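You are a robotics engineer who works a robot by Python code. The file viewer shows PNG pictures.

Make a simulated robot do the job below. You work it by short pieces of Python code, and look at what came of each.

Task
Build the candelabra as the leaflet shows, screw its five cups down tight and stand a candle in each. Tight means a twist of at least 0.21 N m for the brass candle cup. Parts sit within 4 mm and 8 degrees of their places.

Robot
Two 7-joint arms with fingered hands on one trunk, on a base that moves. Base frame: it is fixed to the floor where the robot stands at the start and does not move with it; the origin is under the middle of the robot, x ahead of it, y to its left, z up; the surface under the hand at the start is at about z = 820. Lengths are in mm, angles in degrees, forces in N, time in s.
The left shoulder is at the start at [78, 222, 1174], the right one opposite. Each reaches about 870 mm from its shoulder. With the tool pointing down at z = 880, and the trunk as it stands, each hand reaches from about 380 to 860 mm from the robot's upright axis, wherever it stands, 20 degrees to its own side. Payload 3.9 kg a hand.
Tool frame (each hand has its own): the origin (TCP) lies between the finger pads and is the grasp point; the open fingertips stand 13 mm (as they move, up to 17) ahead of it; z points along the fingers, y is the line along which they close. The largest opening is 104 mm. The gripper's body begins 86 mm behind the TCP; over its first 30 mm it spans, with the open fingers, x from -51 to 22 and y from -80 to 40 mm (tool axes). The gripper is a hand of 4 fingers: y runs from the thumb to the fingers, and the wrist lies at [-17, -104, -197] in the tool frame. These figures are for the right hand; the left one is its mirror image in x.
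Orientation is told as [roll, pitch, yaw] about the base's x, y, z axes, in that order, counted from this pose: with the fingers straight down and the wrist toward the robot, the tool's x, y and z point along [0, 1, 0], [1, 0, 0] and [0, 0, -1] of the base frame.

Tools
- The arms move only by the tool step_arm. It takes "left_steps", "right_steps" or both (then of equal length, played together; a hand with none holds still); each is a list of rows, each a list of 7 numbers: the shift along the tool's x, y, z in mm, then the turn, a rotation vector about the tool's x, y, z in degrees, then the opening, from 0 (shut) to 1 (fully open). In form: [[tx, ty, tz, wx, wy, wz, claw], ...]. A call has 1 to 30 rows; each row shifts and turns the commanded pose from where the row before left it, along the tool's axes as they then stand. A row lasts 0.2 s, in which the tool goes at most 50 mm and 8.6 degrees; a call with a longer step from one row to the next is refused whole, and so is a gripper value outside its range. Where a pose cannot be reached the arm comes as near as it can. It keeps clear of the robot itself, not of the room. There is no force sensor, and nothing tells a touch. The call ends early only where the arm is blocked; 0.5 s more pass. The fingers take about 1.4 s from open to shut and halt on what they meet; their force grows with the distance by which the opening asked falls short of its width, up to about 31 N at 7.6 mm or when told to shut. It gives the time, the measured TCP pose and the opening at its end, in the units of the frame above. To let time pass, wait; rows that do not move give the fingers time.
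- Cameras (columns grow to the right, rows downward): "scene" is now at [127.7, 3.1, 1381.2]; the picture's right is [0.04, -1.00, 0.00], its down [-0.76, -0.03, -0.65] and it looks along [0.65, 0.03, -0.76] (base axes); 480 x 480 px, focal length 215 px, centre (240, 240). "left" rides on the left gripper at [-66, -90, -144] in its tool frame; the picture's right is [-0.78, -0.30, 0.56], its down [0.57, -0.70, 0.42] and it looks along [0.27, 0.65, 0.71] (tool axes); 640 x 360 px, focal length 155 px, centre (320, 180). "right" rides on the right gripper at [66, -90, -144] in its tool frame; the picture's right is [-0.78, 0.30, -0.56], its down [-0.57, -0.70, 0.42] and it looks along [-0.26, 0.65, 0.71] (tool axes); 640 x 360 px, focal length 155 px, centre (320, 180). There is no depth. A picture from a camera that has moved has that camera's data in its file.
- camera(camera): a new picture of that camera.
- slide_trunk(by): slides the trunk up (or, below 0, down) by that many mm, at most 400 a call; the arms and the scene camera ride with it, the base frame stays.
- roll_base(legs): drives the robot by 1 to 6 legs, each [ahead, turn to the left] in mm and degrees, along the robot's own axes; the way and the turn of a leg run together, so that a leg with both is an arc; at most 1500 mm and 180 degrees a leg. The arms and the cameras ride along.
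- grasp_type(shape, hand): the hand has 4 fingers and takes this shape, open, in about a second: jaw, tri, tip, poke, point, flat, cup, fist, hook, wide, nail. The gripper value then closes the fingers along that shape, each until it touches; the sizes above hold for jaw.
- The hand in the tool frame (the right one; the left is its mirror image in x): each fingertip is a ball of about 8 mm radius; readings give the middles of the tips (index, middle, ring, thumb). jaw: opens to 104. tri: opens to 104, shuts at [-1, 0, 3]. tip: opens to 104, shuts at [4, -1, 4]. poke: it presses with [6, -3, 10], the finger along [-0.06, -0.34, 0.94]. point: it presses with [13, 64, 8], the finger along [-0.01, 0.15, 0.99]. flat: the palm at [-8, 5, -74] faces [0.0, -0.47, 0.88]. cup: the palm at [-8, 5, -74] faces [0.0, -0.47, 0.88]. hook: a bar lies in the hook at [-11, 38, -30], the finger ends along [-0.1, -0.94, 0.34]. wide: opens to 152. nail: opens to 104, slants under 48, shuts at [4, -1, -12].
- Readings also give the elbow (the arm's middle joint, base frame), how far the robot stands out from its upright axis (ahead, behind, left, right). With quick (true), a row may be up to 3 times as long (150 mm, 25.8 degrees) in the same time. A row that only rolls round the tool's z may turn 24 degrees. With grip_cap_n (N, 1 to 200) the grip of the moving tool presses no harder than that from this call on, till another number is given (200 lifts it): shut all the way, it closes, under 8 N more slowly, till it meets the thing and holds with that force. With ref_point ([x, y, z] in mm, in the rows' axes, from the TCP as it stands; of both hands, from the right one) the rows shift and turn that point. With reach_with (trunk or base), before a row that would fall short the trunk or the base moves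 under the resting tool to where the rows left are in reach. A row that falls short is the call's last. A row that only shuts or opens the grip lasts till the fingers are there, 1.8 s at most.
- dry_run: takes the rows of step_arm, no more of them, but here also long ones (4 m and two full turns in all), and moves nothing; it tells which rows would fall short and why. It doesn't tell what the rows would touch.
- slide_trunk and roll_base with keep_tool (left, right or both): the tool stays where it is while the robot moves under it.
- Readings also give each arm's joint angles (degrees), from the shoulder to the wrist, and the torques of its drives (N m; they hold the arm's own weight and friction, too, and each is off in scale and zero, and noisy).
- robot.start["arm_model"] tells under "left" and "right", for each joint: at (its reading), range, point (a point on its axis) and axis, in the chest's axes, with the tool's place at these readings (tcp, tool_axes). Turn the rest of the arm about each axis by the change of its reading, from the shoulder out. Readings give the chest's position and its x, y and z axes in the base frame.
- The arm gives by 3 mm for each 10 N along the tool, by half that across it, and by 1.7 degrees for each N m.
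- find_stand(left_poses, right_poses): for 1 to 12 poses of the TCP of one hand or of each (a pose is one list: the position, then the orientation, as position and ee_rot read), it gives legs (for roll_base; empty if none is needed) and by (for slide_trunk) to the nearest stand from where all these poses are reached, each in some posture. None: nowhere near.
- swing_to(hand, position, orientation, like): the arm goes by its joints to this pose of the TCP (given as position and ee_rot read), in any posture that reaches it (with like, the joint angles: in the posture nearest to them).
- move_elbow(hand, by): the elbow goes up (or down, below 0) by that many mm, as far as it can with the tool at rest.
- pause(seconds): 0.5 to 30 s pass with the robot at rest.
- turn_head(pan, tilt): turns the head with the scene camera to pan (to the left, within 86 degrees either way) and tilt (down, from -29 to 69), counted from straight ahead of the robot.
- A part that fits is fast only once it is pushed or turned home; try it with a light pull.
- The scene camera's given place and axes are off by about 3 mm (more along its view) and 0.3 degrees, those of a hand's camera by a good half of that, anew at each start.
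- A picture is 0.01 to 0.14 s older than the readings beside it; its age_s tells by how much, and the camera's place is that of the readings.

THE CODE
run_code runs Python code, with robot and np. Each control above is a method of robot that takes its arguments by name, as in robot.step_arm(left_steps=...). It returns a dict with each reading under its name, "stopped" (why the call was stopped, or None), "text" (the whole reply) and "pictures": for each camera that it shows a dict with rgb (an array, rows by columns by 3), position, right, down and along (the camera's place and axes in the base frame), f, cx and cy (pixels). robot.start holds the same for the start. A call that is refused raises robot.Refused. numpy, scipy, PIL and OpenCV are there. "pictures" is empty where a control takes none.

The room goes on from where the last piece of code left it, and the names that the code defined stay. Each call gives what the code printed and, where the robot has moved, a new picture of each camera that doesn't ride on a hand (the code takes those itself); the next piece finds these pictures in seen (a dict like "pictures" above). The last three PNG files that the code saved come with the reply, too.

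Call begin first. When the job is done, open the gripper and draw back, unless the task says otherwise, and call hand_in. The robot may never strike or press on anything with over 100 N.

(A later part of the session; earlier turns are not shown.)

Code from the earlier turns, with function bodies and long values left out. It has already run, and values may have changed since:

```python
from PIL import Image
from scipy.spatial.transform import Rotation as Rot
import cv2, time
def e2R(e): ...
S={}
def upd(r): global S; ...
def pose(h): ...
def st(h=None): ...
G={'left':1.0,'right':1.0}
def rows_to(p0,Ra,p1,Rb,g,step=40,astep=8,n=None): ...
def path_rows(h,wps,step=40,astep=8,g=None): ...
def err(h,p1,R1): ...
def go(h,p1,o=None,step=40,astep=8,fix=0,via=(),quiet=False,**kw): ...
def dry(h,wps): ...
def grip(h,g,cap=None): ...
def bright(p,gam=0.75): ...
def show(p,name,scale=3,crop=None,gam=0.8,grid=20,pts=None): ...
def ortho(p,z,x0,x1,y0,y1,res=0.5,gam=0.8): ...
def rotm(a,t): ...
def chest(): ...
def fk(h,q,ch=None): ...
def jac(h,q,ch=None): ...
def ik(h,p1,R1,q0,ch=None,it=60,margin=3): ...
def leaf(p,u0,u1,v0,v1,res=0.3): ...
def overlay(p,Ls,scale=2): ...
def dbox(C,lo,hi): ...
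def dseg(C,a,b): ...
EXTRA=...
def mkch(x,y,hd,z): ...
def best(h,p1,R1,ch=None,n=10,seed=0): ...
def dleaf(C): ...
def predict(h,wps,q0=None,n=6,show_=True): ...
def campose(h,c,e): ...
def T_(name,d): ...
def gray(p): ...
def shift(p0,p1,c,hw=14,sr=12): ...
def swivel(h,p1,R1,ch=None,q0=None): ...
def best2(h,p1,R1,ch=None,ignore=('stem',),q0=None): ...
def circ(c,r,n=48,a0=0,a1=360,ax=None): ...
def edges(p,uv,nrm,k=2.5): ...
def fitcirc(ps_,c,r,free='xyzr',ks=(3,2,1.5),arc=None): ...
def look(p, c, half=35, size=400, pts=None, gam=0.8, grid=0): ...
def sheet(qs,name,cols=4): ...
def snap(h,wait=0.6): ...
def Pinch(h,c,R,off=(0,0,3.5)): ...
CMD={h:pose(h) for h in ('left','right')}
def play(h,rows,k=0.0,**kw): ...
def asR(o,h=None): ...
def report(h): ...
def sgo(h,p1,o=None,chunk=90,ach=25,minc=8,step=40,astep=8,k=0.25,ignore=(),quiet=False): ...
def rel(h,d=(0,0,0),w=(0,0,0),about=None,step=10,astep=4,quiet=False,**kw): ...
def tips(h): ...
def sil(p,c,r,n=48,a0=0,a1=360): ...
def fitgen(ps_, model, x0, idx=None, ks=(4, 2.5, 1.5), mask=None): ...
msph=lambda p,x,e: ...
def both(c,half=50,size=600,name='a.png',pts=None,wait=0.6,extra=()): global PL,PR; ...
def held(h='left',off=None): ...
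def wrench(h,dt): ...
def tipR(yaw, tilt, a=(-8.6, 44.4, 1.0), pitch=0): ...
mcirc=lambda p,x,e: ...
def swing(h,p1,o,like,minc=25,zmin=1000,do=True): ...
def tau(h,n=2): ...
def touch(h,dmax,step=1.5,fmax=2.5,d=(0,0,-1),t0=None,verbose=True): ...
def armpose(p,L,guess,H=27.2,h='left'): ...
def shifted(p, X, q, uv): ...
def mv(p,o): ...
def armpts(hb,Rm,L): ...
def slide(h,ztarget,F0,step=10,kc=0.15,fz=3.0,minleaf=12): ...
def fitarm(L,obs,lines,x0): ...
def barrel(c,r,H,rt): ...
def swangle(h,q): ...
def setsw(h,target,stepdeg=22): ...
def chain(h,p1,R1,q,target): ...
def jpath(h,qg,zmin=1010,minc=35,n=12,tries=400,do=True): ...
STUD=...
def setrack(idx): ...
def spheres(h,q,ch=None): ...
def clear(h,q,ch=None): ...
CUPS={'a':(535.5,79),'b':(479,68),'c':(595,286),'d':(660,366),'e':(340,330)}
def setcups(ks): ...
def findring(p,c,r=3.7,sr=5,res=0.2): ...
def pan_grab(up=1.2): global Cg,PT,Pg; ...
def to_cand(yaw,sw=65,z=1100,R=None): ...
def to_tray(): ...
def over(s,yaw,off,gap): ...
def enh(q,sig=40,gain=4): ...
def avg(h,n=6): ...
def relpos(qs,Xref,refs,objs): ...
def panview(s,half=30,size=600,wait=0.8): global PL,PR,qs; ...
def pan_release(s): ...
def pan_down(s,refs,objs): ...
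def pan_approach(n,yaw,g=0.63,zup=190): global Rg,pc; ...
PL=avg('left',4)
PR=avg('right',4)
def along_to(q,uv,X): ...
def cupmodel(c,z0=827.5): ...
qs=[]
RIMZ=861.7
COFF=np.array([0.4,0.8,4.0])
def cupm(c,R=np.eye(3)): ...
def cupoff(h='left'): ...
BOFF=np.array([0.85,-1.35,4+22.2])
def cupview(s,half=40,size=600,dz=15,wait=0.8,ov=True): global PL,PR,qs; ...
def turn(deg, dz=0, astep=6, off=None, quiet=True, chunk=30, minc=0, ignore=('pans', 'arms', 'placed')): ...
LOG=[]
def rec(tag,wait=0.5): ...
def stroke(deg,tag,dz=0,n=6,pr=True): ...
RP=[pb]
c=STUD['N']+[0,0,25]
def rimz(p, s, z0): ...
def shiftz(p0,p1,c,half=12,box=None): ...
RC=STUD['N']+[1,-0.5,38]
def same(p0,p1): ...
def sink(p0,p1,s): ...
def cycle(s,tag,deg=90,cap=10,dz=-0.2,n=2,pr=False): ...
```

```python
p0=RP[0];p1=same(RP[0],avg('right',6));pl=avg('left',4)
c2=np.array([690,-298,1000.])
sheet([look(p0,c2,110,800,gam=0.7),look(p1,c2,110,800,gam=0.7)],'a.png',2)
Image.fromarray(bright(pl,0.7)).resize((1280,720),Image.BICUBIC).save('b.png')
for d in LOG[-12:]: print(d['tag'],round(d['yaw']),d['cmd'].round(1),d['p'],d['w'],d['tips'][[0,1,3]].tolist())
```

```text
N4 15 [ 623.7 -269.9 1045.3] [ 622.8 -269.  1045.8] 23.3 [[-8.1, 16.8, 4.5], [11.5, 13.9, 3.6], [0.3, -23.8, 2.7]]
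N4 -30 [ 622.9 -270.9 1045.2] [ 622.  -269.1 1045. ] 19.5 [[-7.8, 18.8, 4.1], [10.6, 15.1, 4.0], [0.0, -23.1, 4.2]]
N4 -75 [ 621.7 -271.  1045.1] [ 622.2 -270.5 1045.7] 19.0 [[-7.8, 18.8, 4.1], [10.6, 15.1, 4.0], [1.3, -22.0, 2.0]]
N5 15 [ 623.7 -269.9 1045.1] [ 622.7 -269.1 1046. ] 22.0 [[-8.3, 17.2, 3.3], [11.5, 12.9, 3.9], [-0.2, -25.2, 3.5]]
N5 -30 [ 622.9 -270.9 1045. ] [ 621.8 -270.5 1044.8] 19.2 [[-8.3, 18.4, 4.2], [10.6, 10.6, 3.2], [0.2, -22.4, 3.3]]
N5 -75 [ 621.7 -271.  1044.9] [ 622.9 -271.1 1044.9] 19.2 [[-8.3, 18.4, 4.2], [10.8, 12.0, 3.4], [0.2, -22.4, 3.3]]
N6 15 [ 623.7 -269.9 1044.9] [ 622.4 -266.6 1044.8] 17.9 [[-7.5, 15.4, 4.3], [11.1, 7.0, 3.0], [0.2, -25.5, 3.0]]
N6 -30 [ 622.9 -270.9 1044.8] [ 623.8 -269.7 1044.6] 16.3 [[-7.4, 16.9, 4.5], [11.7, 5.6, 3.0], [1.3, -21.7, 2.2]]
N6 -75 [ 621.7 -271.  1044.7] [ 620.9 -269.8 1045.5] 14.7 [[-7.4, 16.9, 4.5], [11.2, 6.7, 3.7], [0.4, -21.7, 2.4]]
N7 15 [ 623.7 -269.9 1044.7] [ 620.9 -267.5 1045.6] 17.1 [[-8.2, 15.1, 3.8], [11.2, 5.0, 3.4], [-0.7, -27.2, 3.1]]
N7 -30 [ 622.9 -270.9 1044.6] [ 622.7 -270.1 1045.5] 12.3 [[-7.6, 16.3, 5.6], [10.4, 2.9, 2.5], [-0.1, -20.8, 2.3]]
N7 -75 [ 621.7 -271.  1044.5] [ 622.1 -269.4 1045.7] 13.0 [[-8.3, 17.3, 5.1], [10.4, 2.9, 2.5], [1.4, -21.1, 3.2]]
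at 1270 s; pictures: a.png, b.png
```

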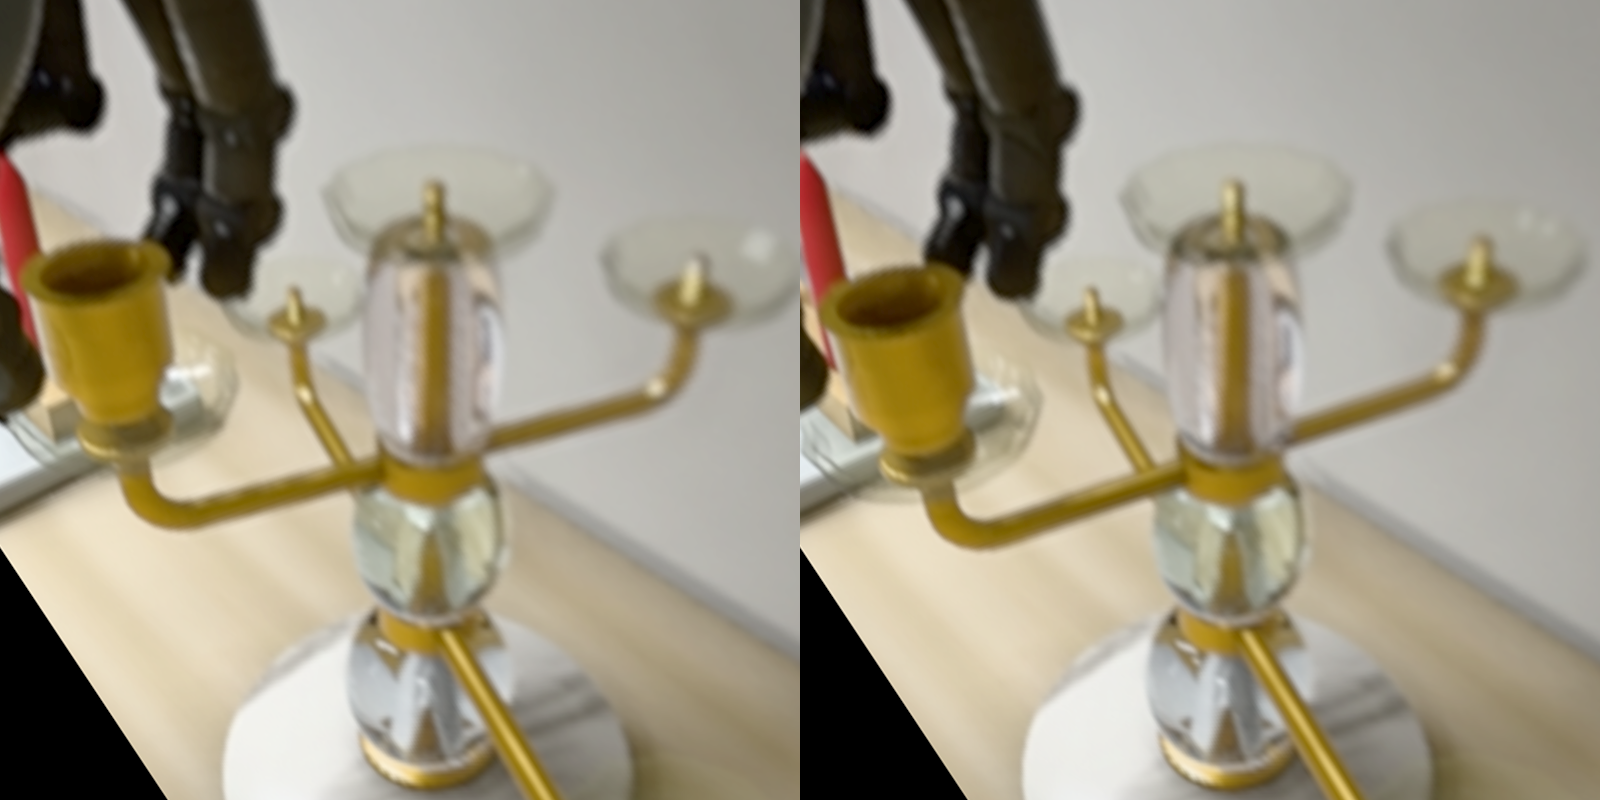

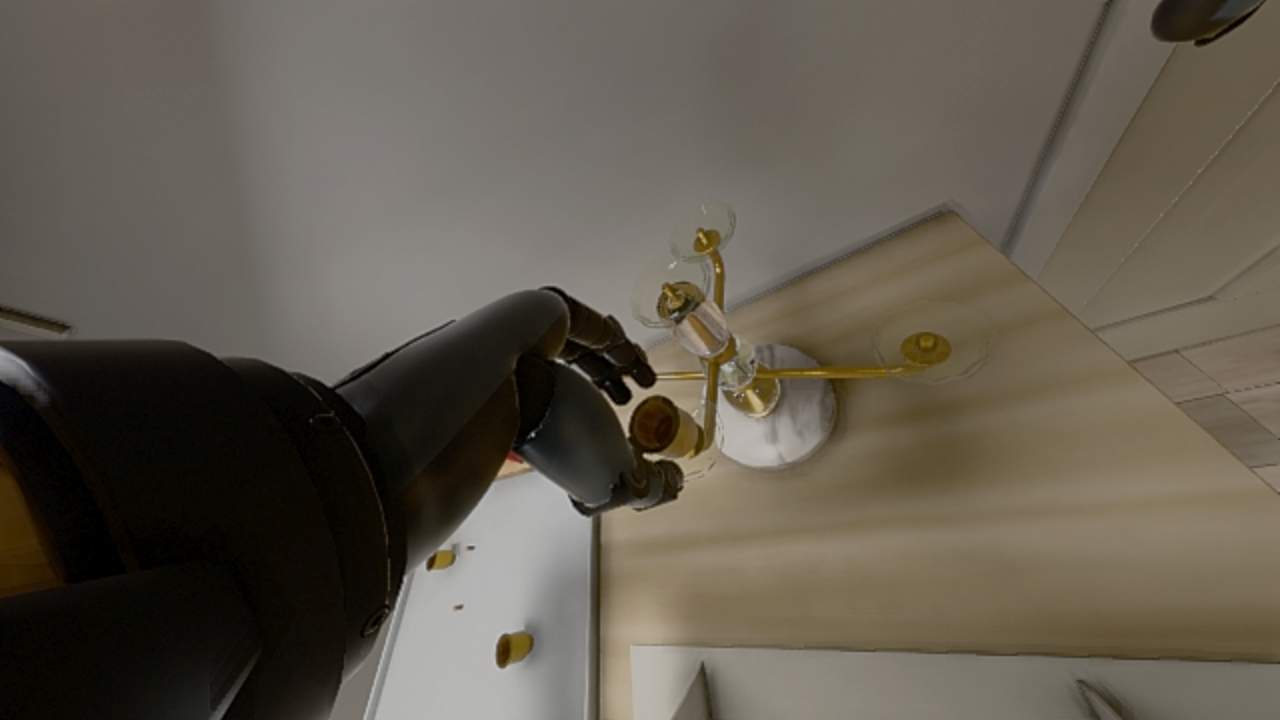

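```python
HUB=np.array([696.4,-301.6,990.]);AXN=np.array([-0.387,-0.922,0])
P_N=(CMD['left'][0].copy(),CMD['left'][1].copy())
rel('left',w=4.2*AXN,about=HUB,step=3)
upd(robot.pause(seconds=0.5));pl=avg('left',4);pr=avg('right',4)
grip('left',0.0,10);print(cupoff())
t0=tau('left');pr1=avg('right',6)
rel('left',w=-4.2*AXN,about=HUB,step=2,astep=1.5)
print(wrench('left',tau('left')-t0),cupoff());pr2=avg('right',6)
sheet([look(same(p0,p),c2,110,650,gam=0.7) for p in (pr,pr1,pr2)],'a.png',3)
print(sink(RP[0],pr2,'N'))
```

```text
left cmd [ 620.18 -268.44 1038.5 ] [-2.6  -3.26 15.01] cmd-meas [ 2.58 -2.84 -0.9 ] [ 0.04 -0.16  0.01] w 46.6 q [ 55.  44. -61. 103.  29. -96. 100.] {'stem': (25, 6), 'arms': (21, 6), 'pans': (4, 6)}
left w 18.2 [[-8.6, 18.0, 4.0], [11.5, 8.0, 4.4], [29.8, -6.9, -53.5], [0.0, -24.6, 2.1]]
(array([-6.92, -3.83,  3.5 ]), np.float64(21.893832694907584))
left cmd [ 623.66 -269.9  1044.46] [-0.03  0.06 14.94] cmd-meas [ 3.96 -1.6   0.06] [ 0.35 -0.26 -0.16] w 13.6 q [ 57.  42. -60. 100.  33. -98.  97.] {'stem': (31, 6), 'arms': (16, 6), 'pans': (8, 6)}
[-1.03  0.4  -1.55] (array([-7.89, -3.1 ,  2.97]), np.float64(20.20796601709727))
{'rim': (-3.71, 2.86, 0.463), 'disc': (1.53, 1.44, 0.973), 'foot': (0.2, 0.28, 0.982), 'sink': 1.42}
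at 1277 s; pictures: scene, a.png
```

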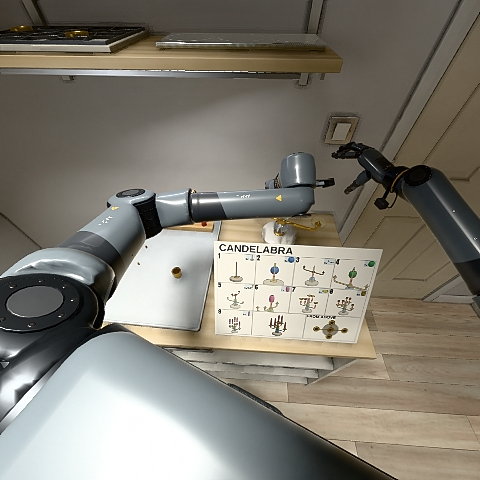

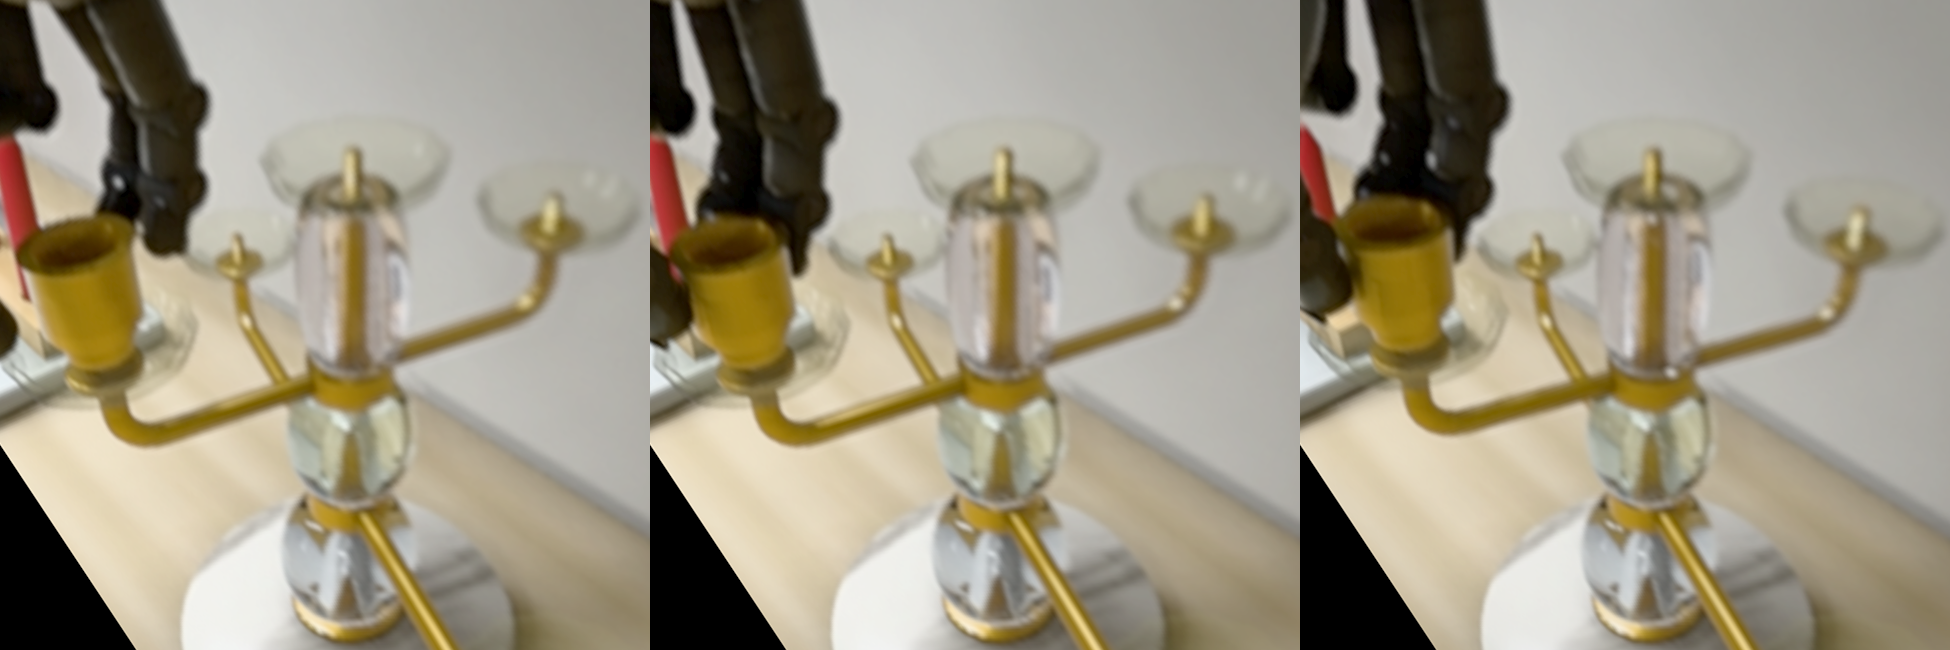

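```python
am=robot.start['arm_model']['left'];print([j['range'] for j in am['joints']] if isinstance(am,dict) and 'joints' in am else am)
print(swangle('left',S['left_joint angles']),S['chest position'],S['left_elbow']);print(S['text'][:600])
for d in LOG: 
    if abs(d['yaw']-15)<1 or abs(d['yaw']+75)<1: print(d['tag'],round(d['yaw']),d['q'].round(0),(d['cmd']-d['p']).round(1),round(swangle('left',d['q'])))
c=STUD['N']+[0,0,25]
sheet([look(same(p0,p),c,45,600,gam=0.7) for p in (p0,pr,pr2)],'a.png',3)
```

```text
{'at': [24.37, 62.01, -11.55, 128.92, 50.25, -90.48, 45.41], 'range': [[-66.0, 170.0], [-23.0, 147.0], [-147.0, 147.0], [2.0, 144.0], [-164.0, 164.0], [-115.0, 115.0], [-172.0, 172.0]], 'point': [[69.8, 153.5, 0.1], [78.3, 222.5, 1.8], [103.7, 297.5, -33.6], [191.2, 466.0, -109.8], [276.4, 404.3, -68.3], [440.3, 282.5, 57.5], [473.3, 282.5, 13.6]], 'axis': [[0.0001, -0.9553, -0.2955], [0.9108, -0.1219, 0.3943], [-0.2927, -0.8644, 0.4089], [0.1027, -0.4535, -0.8853], [-0.5558, 0.7119, -0.4292], [-0.5686, -0.7022, -0.4285], [-0.6018, 0.0, 0.7987]], 'slides': [False, False, False, False, False, False, False], 'tcp': [544.7, 265.7, -139.0], 'tool_axes': [[-0.0002, 1.0, -0.0002], [1.0, 0.0002, 0.0], [0.0, -0.0002, -1.0]]}
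68.87085663245624 [-22.1, -159.7, 1293.2] [408.7, 54.7, 1200.5]
time: 1276.6
left_position: [620.0, -268.2, 1044.6]
left_ee_rot: [-0.3, 0.3, 15.1]
left_grip_width: 15.0
left_shape: tri
left_fingertips: [[-8.6, 17.1, 4.9], [11.5, 2.6, 1.1], [29.8, -6.0, -63.8], [0.0, -21.7, 2.9]]
left_joint angles: [56.9, 42.5, -59.6, 100.0, 33.4, -97.7, 96.8]
left_joint torques: [18.87, 4.49, 10.38, 3.0, -1.57, 0.09, 0.03]
left_elbow: [408.7, 54.7, 1200.5]
right_position: [694.8, -454.5, 1137.1]
right_ee_rot: [-0.2, -44.9, 29.8]
right_grip_width: 103.0
right_shape: jaw
right_fingertips: [[12.0, 56.5, 4.3], [-11.0, 59.9, 4.0], [-33.8, 59.9, 0.1], [-0.4, -60.5, 1.2]]
right_j
N1 15 [  53.   38.  -53.   98.   27. -100.   91.] [ 1.6  0.8 -0.1] 61
N1 -75 [ 52.  54. -47.  97.  78. -60.  -8.] [ 1.7 -0.5 -0.2] 73
N2 15 [  53.   38.  -54.   98.   28. -100.   92.] [ 1.   0.1 -1.3] 61
N2 -75 [ 53.  55. -48.  97.  79. -59.  -8.] [ 0.8 -1.2 -0.1] 74
N3 15 [  54.   39.  -56.   98.   29. -100.   93.] [-0.  -0.2  0.2] 64
N3 -75 [ 53.  56. -49.  97.  80. -58.  -8.] [0.8 0.2 0.1] 75
N4 15 [  55.   39.  -56.   98.   30. -100.   94.] [ 0.9 -0.9 -0.5] 64
N4 -75 [ 54.  56. -50.  98.  80. -57.  -8.] [-0.5 -0.5 -0.6] 76
N5 15 [ 55.  40. -56.  99.  30. -99.  94.] [ 1.  -0.8 -0.9] 65
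N5 -75 [ 54.  56. -51.  98.  80. -56.  -8.] [-1.2  0.1 -0. ] 77
N6 15 [ 56.  41. -57.  99.  31. -99.  95.] [ 1.3 -3.3  0.1] 66
N6 -75 [ 55.  57. -52.  98.  81. -56.  -7.] [ 0.8 -1.2 -0.8] 78
N7 15 [ 56.  41. -58. 100.  32. -98.  96.] [ 2.8 -2.4 -0.9] 67
N7 -75 [ 56.  58. -53.  98.  82. -55.  -7.] [-0.4 -1.6 -1.2] 79
at 1277 s; pictures: a.png
```

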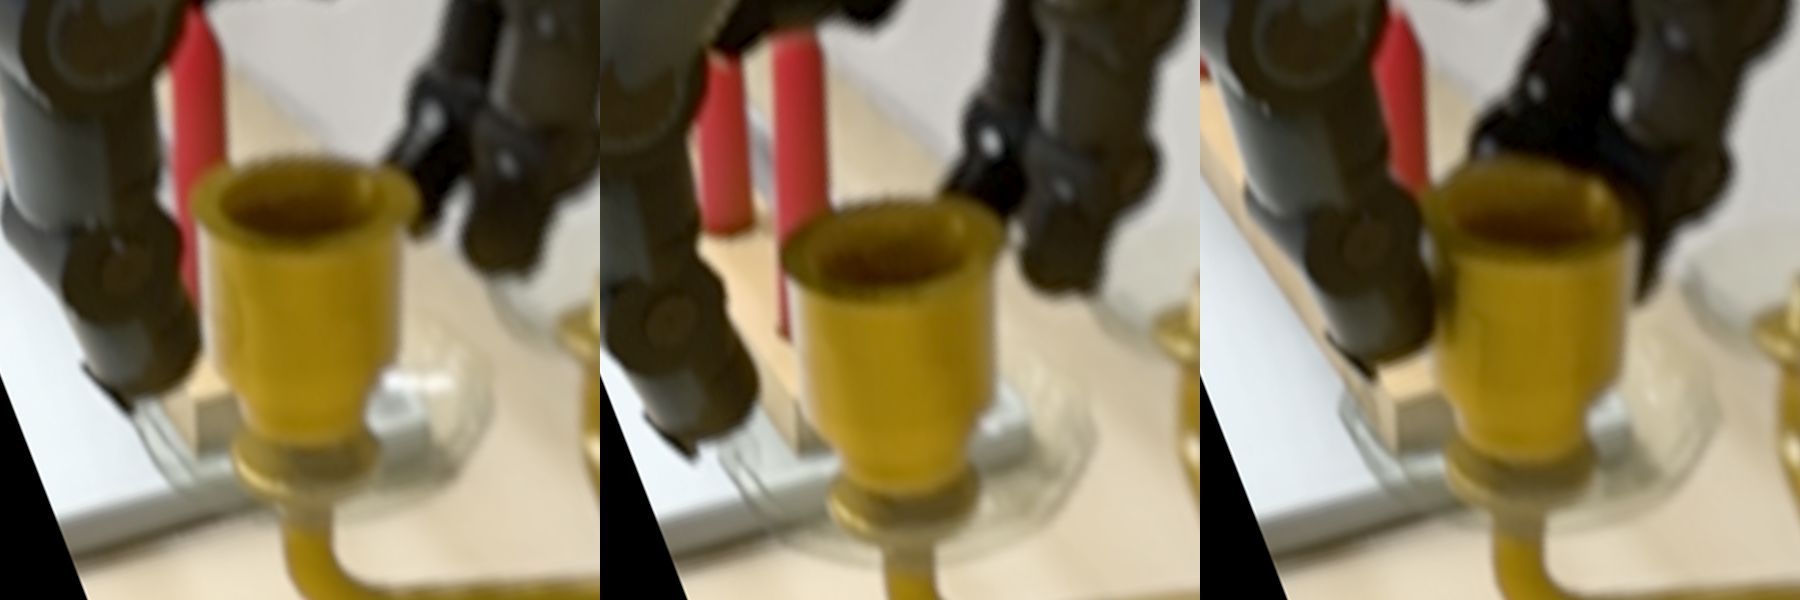

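```python
def armpts(x,arm='S'):
    # x: rot vec (deg) about hub + shift
    Q=Rot.from_rotvec(np.radians(x[:3])).as_matrix();return lambda P:(np.asarray(P,float)-HUB)@Q.T+HUB+x[3:6]
HUB=np.array([696.4,-301.6,978.])
def armview(ss='NF',half=32,size=450,dz=15,wait=0.6,x=np.zeros(6),cups=''):
    global PL,PR,qs
    upd(robot.pause(seconds=wait));PL=avg('left',4);PR=avg('right',4);T=armpts(x);qs=[]
    for p in (PL,PR):
        for s in ss:
            pts=[T(circ(STUD[s],11,24)),T(np.array([STUD[s]+[0,0,13.5]]))]
            if s in cups: pts.append(T(np.vstack([circ(STUD[s]+[0,0,CUPH],16.5,24),circ(STUD[s]+[0,0,CUPH],12.15,24)])))
            qs.append(look(p,STUD[s]+[0,0,dz],half,size,pts,gam=0.65))
    sheet(qs,'a.png',len(ss))
CUPH=40.5
armview('NFCR',cups='N',half=38)
```

```text
at 1277 s; pictures: scene, a.png
```

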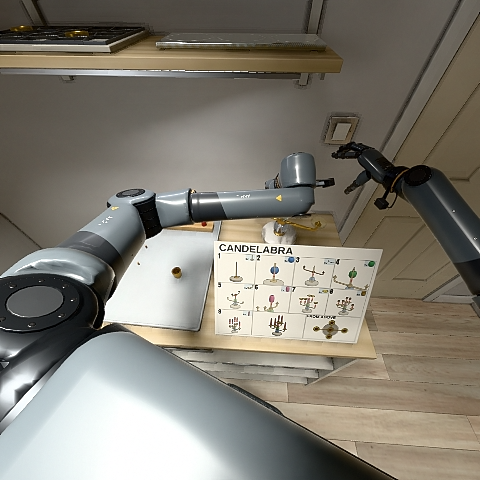

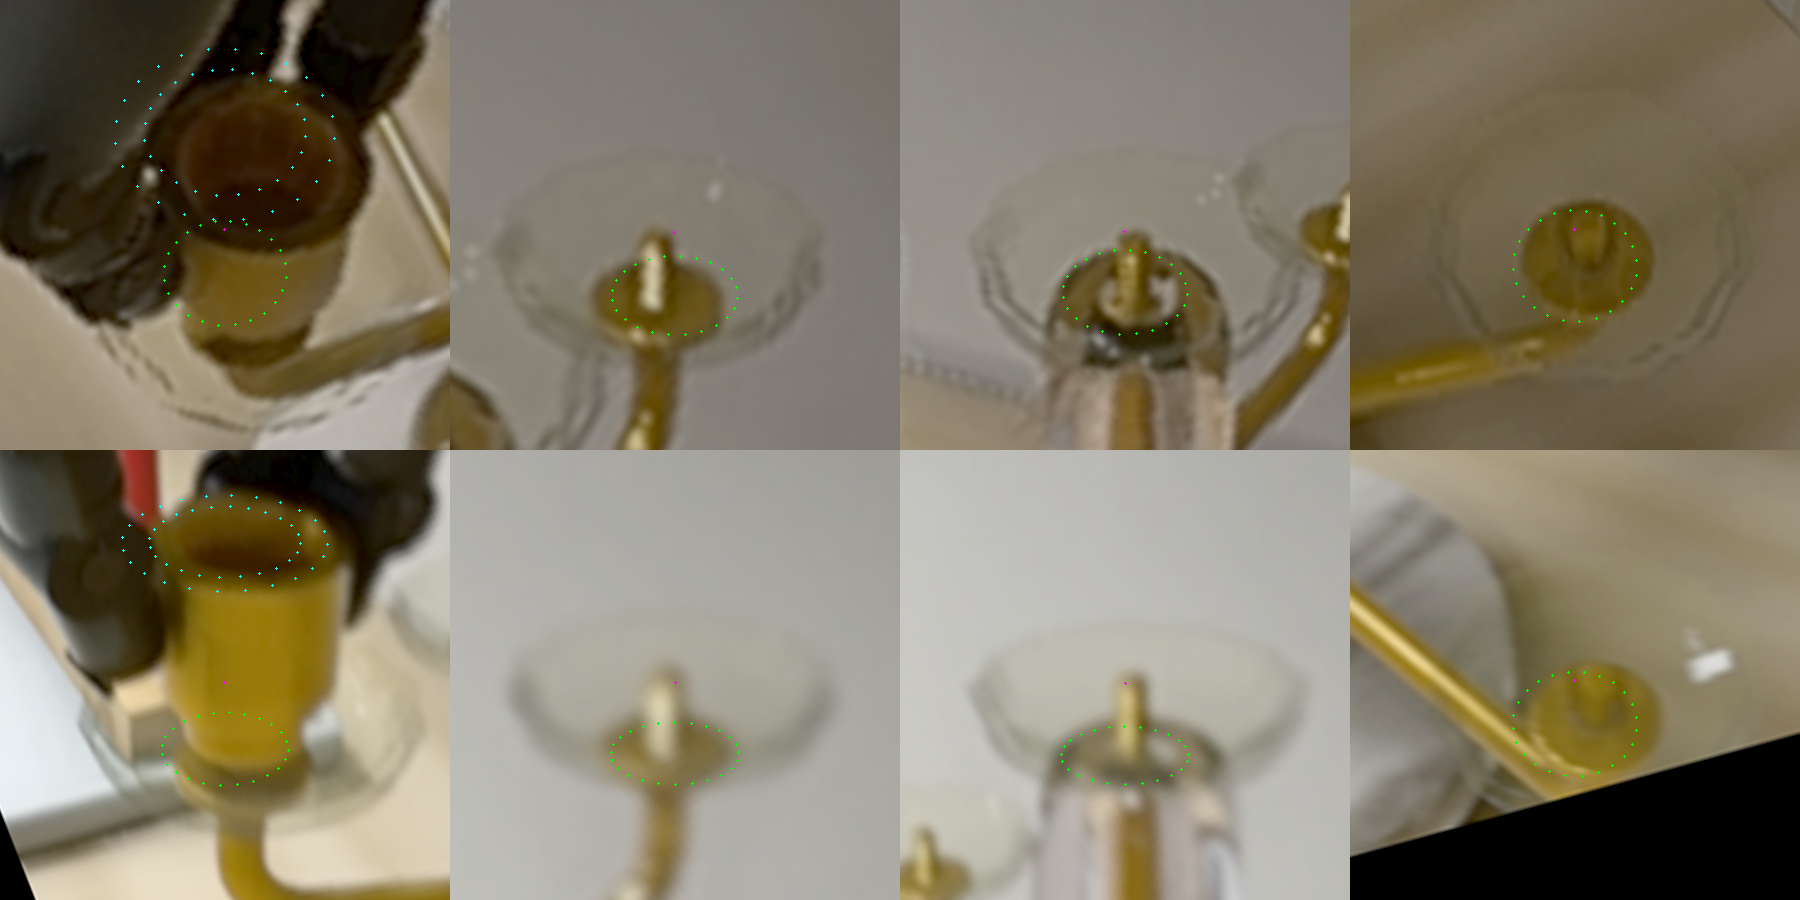

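```python
CMD['left']=pose('left')
rel('left',(1.5,5.0,0.8),step=2)
armview('NFCR',cups='N',half=38);print(S['left_fingertips'])
```

```text
left cmd [ 621.5 -263.2 1045.4] [-0.3  0.3 15.1] cmd-meas [-0.2 -0.3 -0.1] [0. 0. 0.] w 13.0 q [ 56.  43. -59. 100.  34. -98.  96.] {'stem': (33, 6), 'arms': (17, 6), 'pans': (8, 6)}
[[-8.6, 17.1, 4.9], [10.5, 2.8, 3.3], [29.8, -6.0, -63.8], [0.2, -19.6, 3.0]]
at 1279 s; pictures: scene, a.png
```

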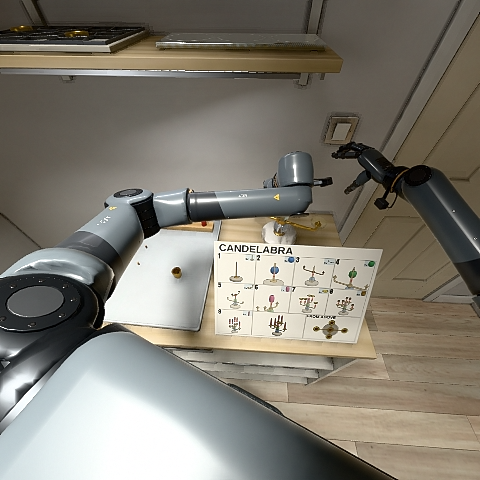

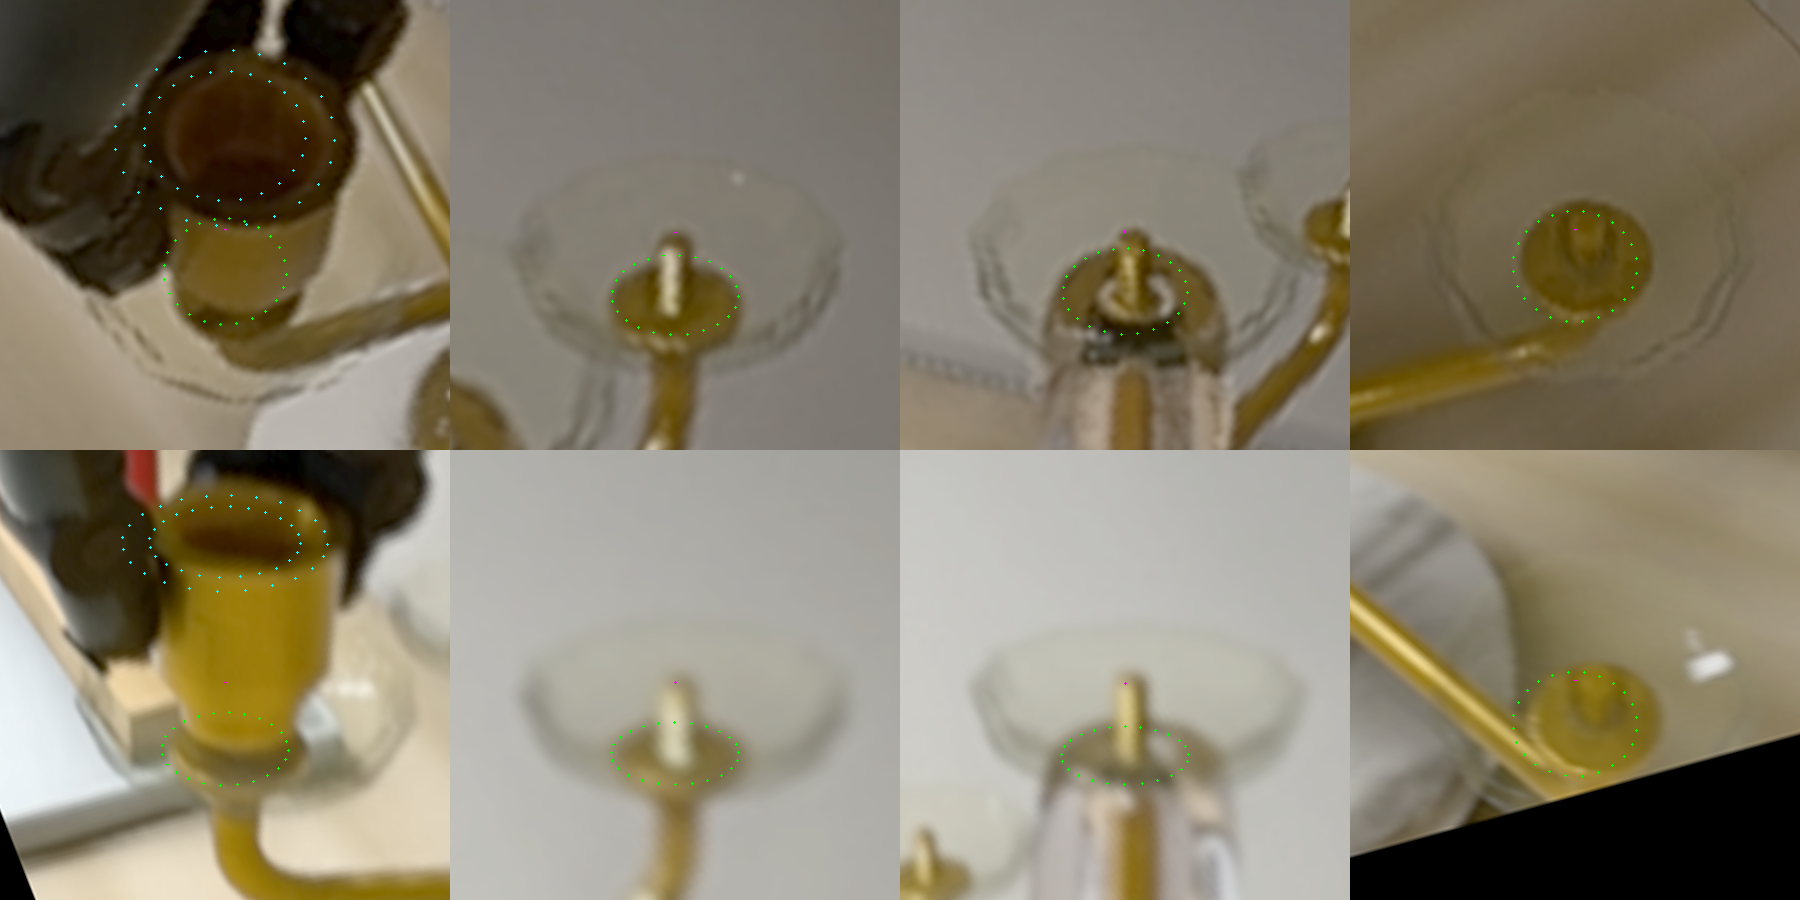

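```python
rel('left',(0,1.0,0),step=2,quiet=True)
grip('left',0.5)
rel('left',(0,-5,0),step=5,quiet=True)
upd(robot.pause(seconds=1.0));pr3=avg('right',8);print(sink(RP[0],pr3,'N'))
c=STUD['N']+[0,0,22]
qs_=[look(same(p0,p),c,36,720,gam=0.7) for p in (p0,pr3)]
for q in qs_:
    for t in range(0,720,40): cv2.line(q['img'],(0,t),(15,t),(255,255,0),1);cv2.line(q['img'],(705,t),(720,t),(255,255,0),1)
sheet(qs_,'b.png',2)
armview('NFCR',cups='N',half=38)
```

```text
left w 51.5 [[-10.5, 34.0, 3.6], [11.1, 32.7, 4.1], [30.0, -6.6, -54.1], [0.2, -34.5, 3.8]]
{'rim': (-1.69, 1.41, 0.928), 'disc': (0.34, 0.61, 0.995), 'foot': (0.21, 0.3, 0.987), 'sink': 0.8}
at 1283 s; pictures: scene, b.png, a.png
```

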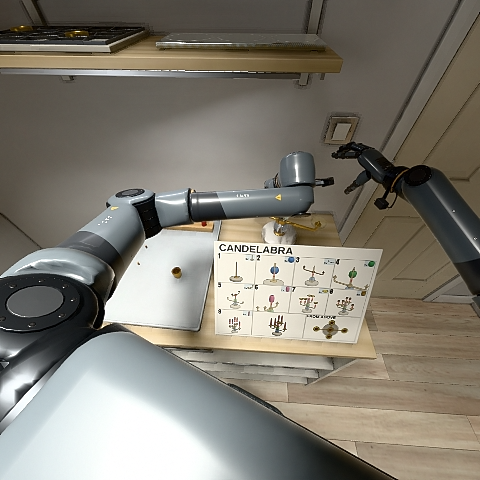

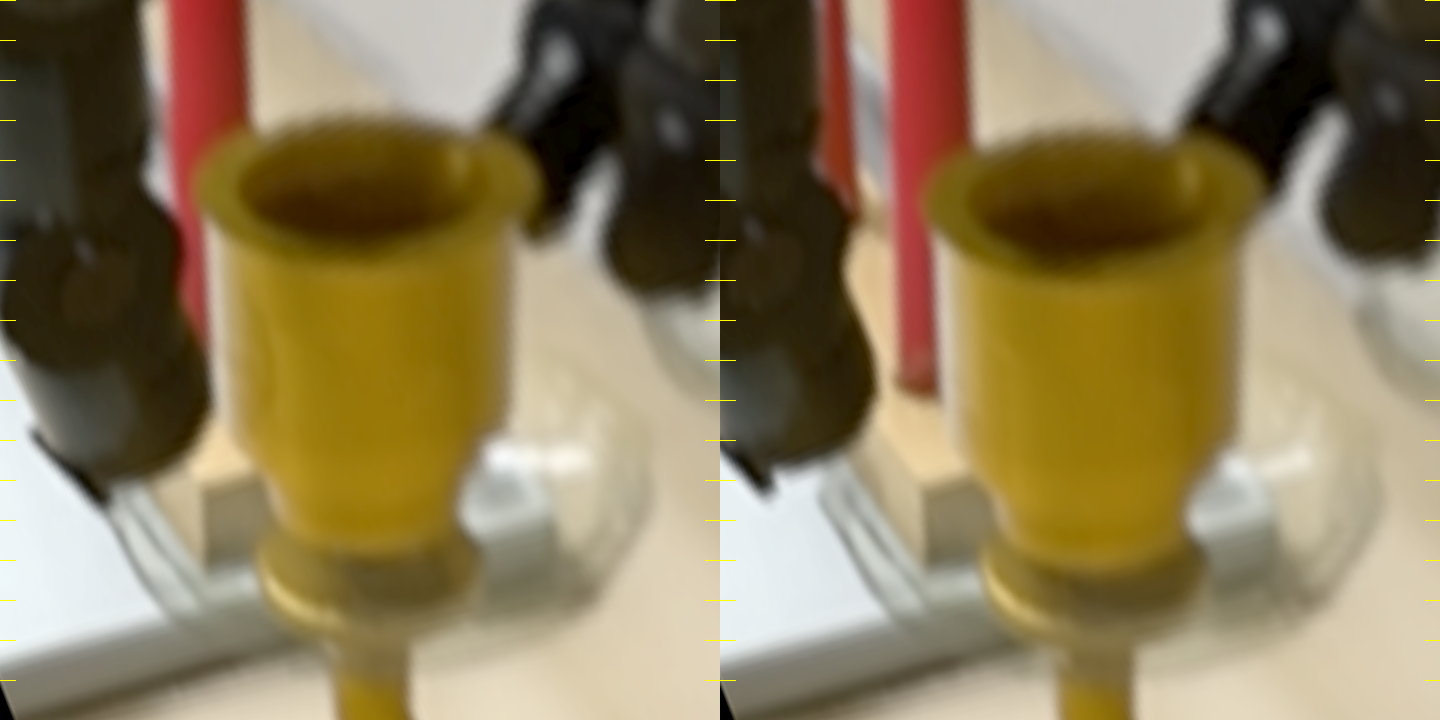

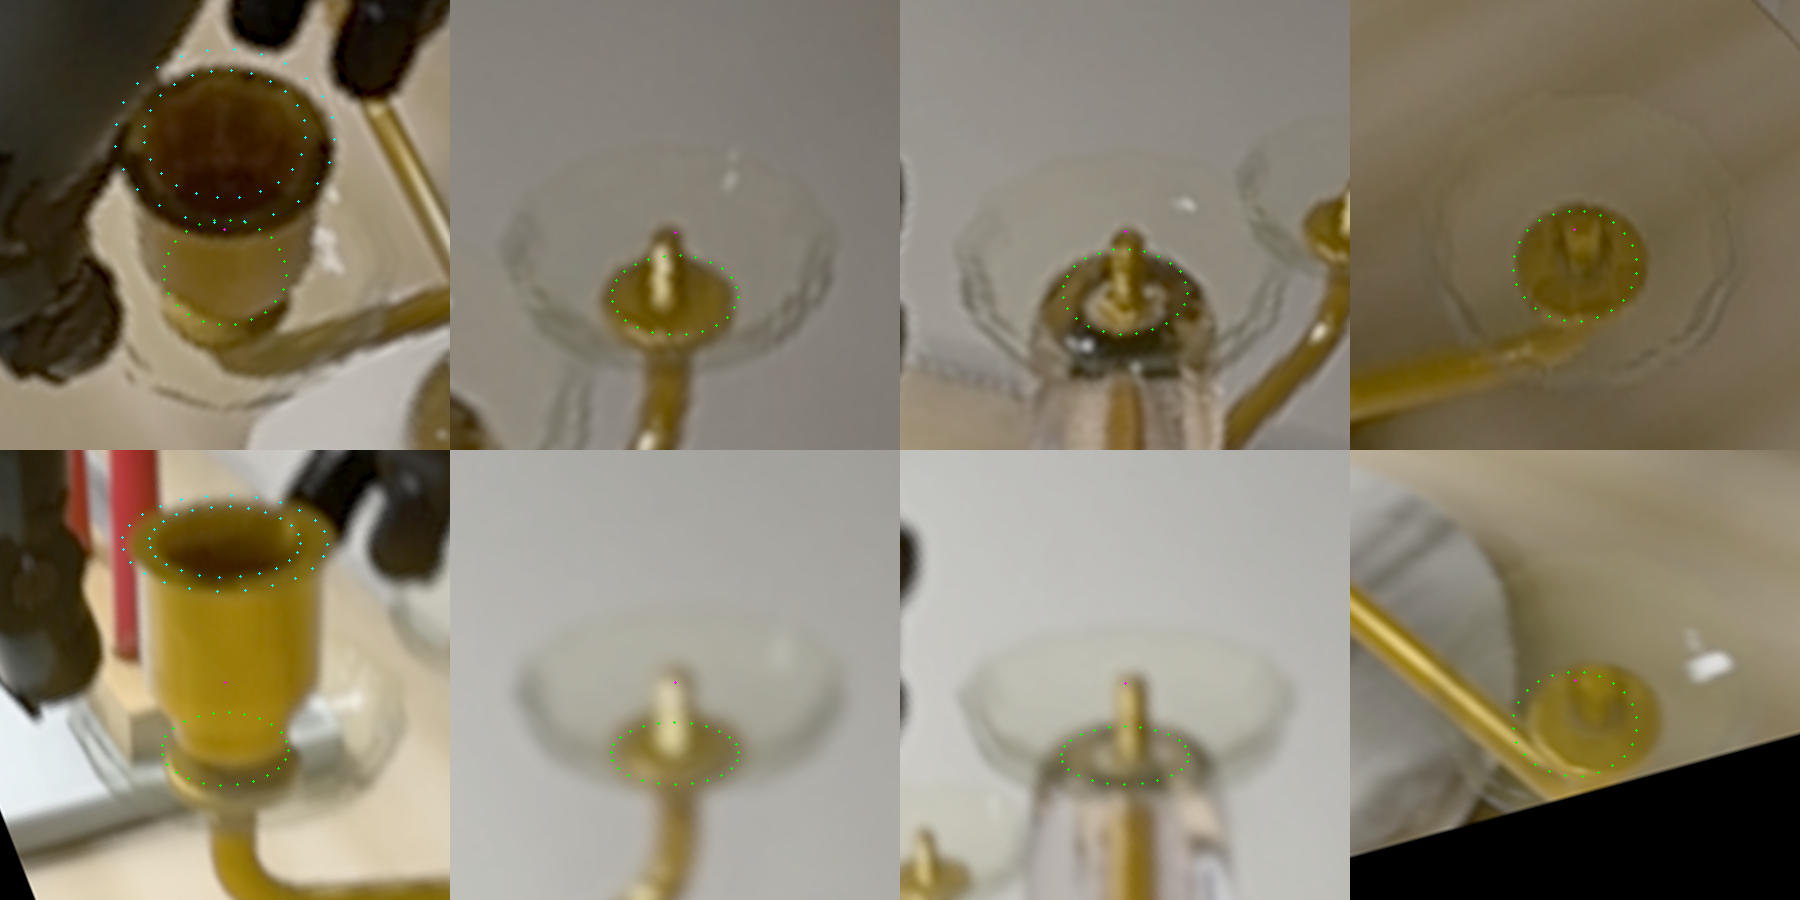

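```python
PLACED={}
def setplaced():
    EXTRA['placed']=[((*STUD[s][:2],STUD[s][2]+15),(*STUD[s][:2],STUD[s][2]+h-8),16.5) for s,h in PLACED.items()]
p=CMD['left'][0];sgo('left',[p[0],p[1],1100],None,step=15,minc=0,quiet=True)
PLACED['N']=41.5;setplaced()
to_tray()
def pick_hover(k,yaw,dz=30):
    R=e2R((0,0,yaw));t=Pinch('left',[*CUPS[k],RIMZ-12],R,COFF)
    sgo('left',t+[0,0,90],R,quiet=True,step=30);sgo('left',t+[0,0,dz],R,step=15,k=0.4)
    upd(robot.pause(seconds=0.6));p=avg('left',4)
    x=fitgen([p],mcirc,[*CUPS[k],RIMZ,16.5],[0,1],ks=(2,1.5,1));print(x, 'tool pt',held(off=COFF))
    sheet([look(p,[*CUPS[k],RIMZ],45,700,cupm(x[:3])+[tips('left')])],'a.png',1);return x
COFF=np.array([0.85,-1.35,4.0]);setcups('cde');grip('left',0.47,10)
x=pick_hover('b',-20)
```

```text
swivel 49.1 [  40.   43.  -30.  105.   24. -101.   68.]
swivel 58.1 [ -9.  58.   8. 125.  37. -78.  44.]
left w 47.8 [[-10.6, 31.2, 3.8], [11.3, 31.4, 2.9], [30.0, -6.6, -54.1], [0.1, -31.8, 2.5]]
left cmd [483.15  68.98 883.18] [  0.04   0.04 -19.92] cmd-meas [-0.25  0.38  0.78] [-0.08 -0.04 -0.12] w 48.7 q [-35.  45.   2. 127.  27. -50.  21.] {}
[483.22  71.39 861.7   16.5 ] tool pt [482.11  69.87 878.5 ]
at 1297 s; pictures: scene, a.png
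```

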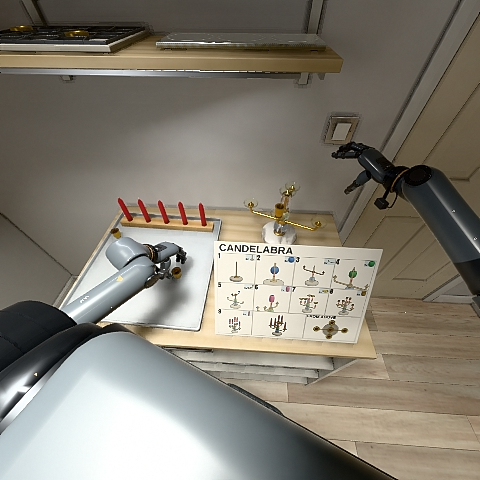

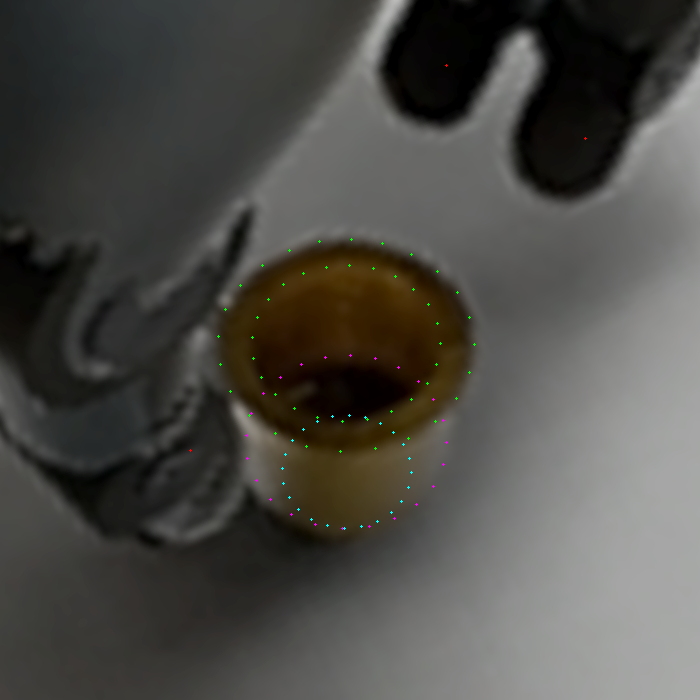

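```python
def pick(xy,cap=10):
    R=CMD['left'][1];t=Pinch('left',[*xy,RIMZ-12],R,COFF)
    sgo('left',t,R,step=8,k=0.3,minc=3,quiet=True)
    grip('left',0.0,cap);upd(robot.pause(seconds=0.5))
    rel('left',(0,0,30),step=8,quiet=True);upd(robot.pause(seconds=0.5));p2=avg('left',4);print(S['left_grip_width'],cupoff())
    c=held(off=COFF+[0,0,-12]);sheet([look(p2,c-[0,0,8],45,500,cupm(c)+[tips('left')])],'b.png',1)
pick((482.4,70.7))
to_cand(-30,68,z=1108)
R=e2R((0,0,-55));t=Pinch('left',STUD['C']+[0,0,13.5],R,BOFF);print(t)
predict('left',[(t+[0,0,18],R),(t,R),(t-[0,0,8],e2R((0,0,-90))),(t-[0,0,8],e2R((0,0,-30))),(t-[0,0,8],e2R((0,0,10))),(t-[0,0,8],e2R((0,0,25)))])
```

```text
left w 21.1 [[-7.7, 18.8, 3.4], [11.5, 17.2, 4.7], [30.1, -7.7, -59.0], [-0.7, -21.1, 3.4]]
20.5 (array([ 0.37, -0.35,  3.83]), np.float64(20.779547072023973))
swivel 66.0 [ 40.  62. -31. 109.  53. -73.  36.]
[ 696.48 -303.19 1088.2 ]
   [ 696.48 -303.19 1106.2 ] True [ 60.  41. -42.  80.  63. -68.   8.] {'shelf': (19, 3), 'stem': (28, 6), 'pans': (33, 6), 'placed': (54, 6)}
   [ 696.48 -303.19 1088.2 ] True [ 59.  41. -43.  80.  63. -66.   7.] {'shelf': (29, 3), 'stem': (15, 6), 'pans': (15, 6), 'placed': (50, 6)}
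   [ 696.48 -303.19 1080.2 ] True [ 67.  34. -39.  57.  87. -75. -43.] {'shelf': (38, 2), 'stem': (8, 6), 'pans': (7, 6), 'placed': (50, 6)}
   [ 696.48 -303.19 1080.2 ] True [ 59.  41. -48.  84.  45. -70.  41.] {'shelf': (45, 2), 'stem': (8, 6), 'pans': (7, 6), 'placed': (42, 6)}
   [ 696.48 -303.19 1080.2 ] True [ 63.  31. -52.  77.  30. -91.  79.] {'shelf': (42, 3), 'stem': (7, 6), 'pans': (7, 6), 'placed': (42, 6), 'other': (52, 5)}
   [ 696.48 -303.19 1080.2 ] True [ 66.  25. -52.  69.  28. -99.  90.] {'shelf': (42, 3), 'stem': (7, 6), 'pans': (7, 6), 'placed': (46, 6), 'other': (26, 5)}
at 1311 s; pictures: scene, b.png
```

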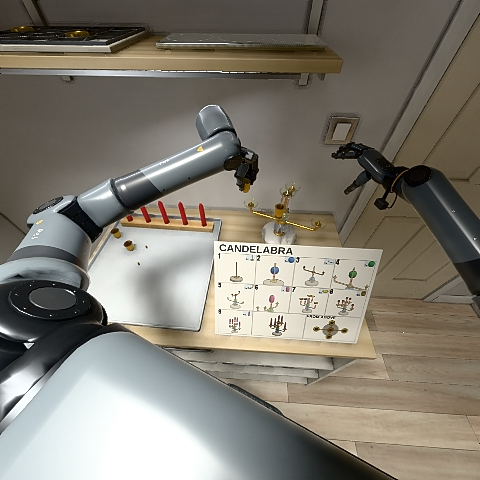

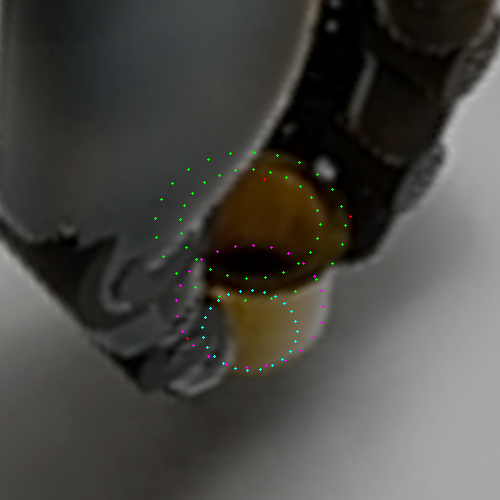

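```python
BOFF=np.array([0.5,-0.6,26.2]);over('C',-55,BOFF,12);cupview('C');print(cupoff())
```

```text
left cmd [ 695.9  -302.26 1100.17] [  0.06   0.06 -55.03] cmd-meas [ 1.   -0.26  0.07] [-0.19  0.03  0.07] w 22.4 q [ 60.  41. -41.  80.  63. -68.   7.] {'shelf': (32, 3), 'stem': (26, 6), 'pans': (27, 6)}
(array([ 1.03, -0.74,  4.1 ]), np.float64(20.769701706035825))
at 1315 s; pictures: scene, a.png
```

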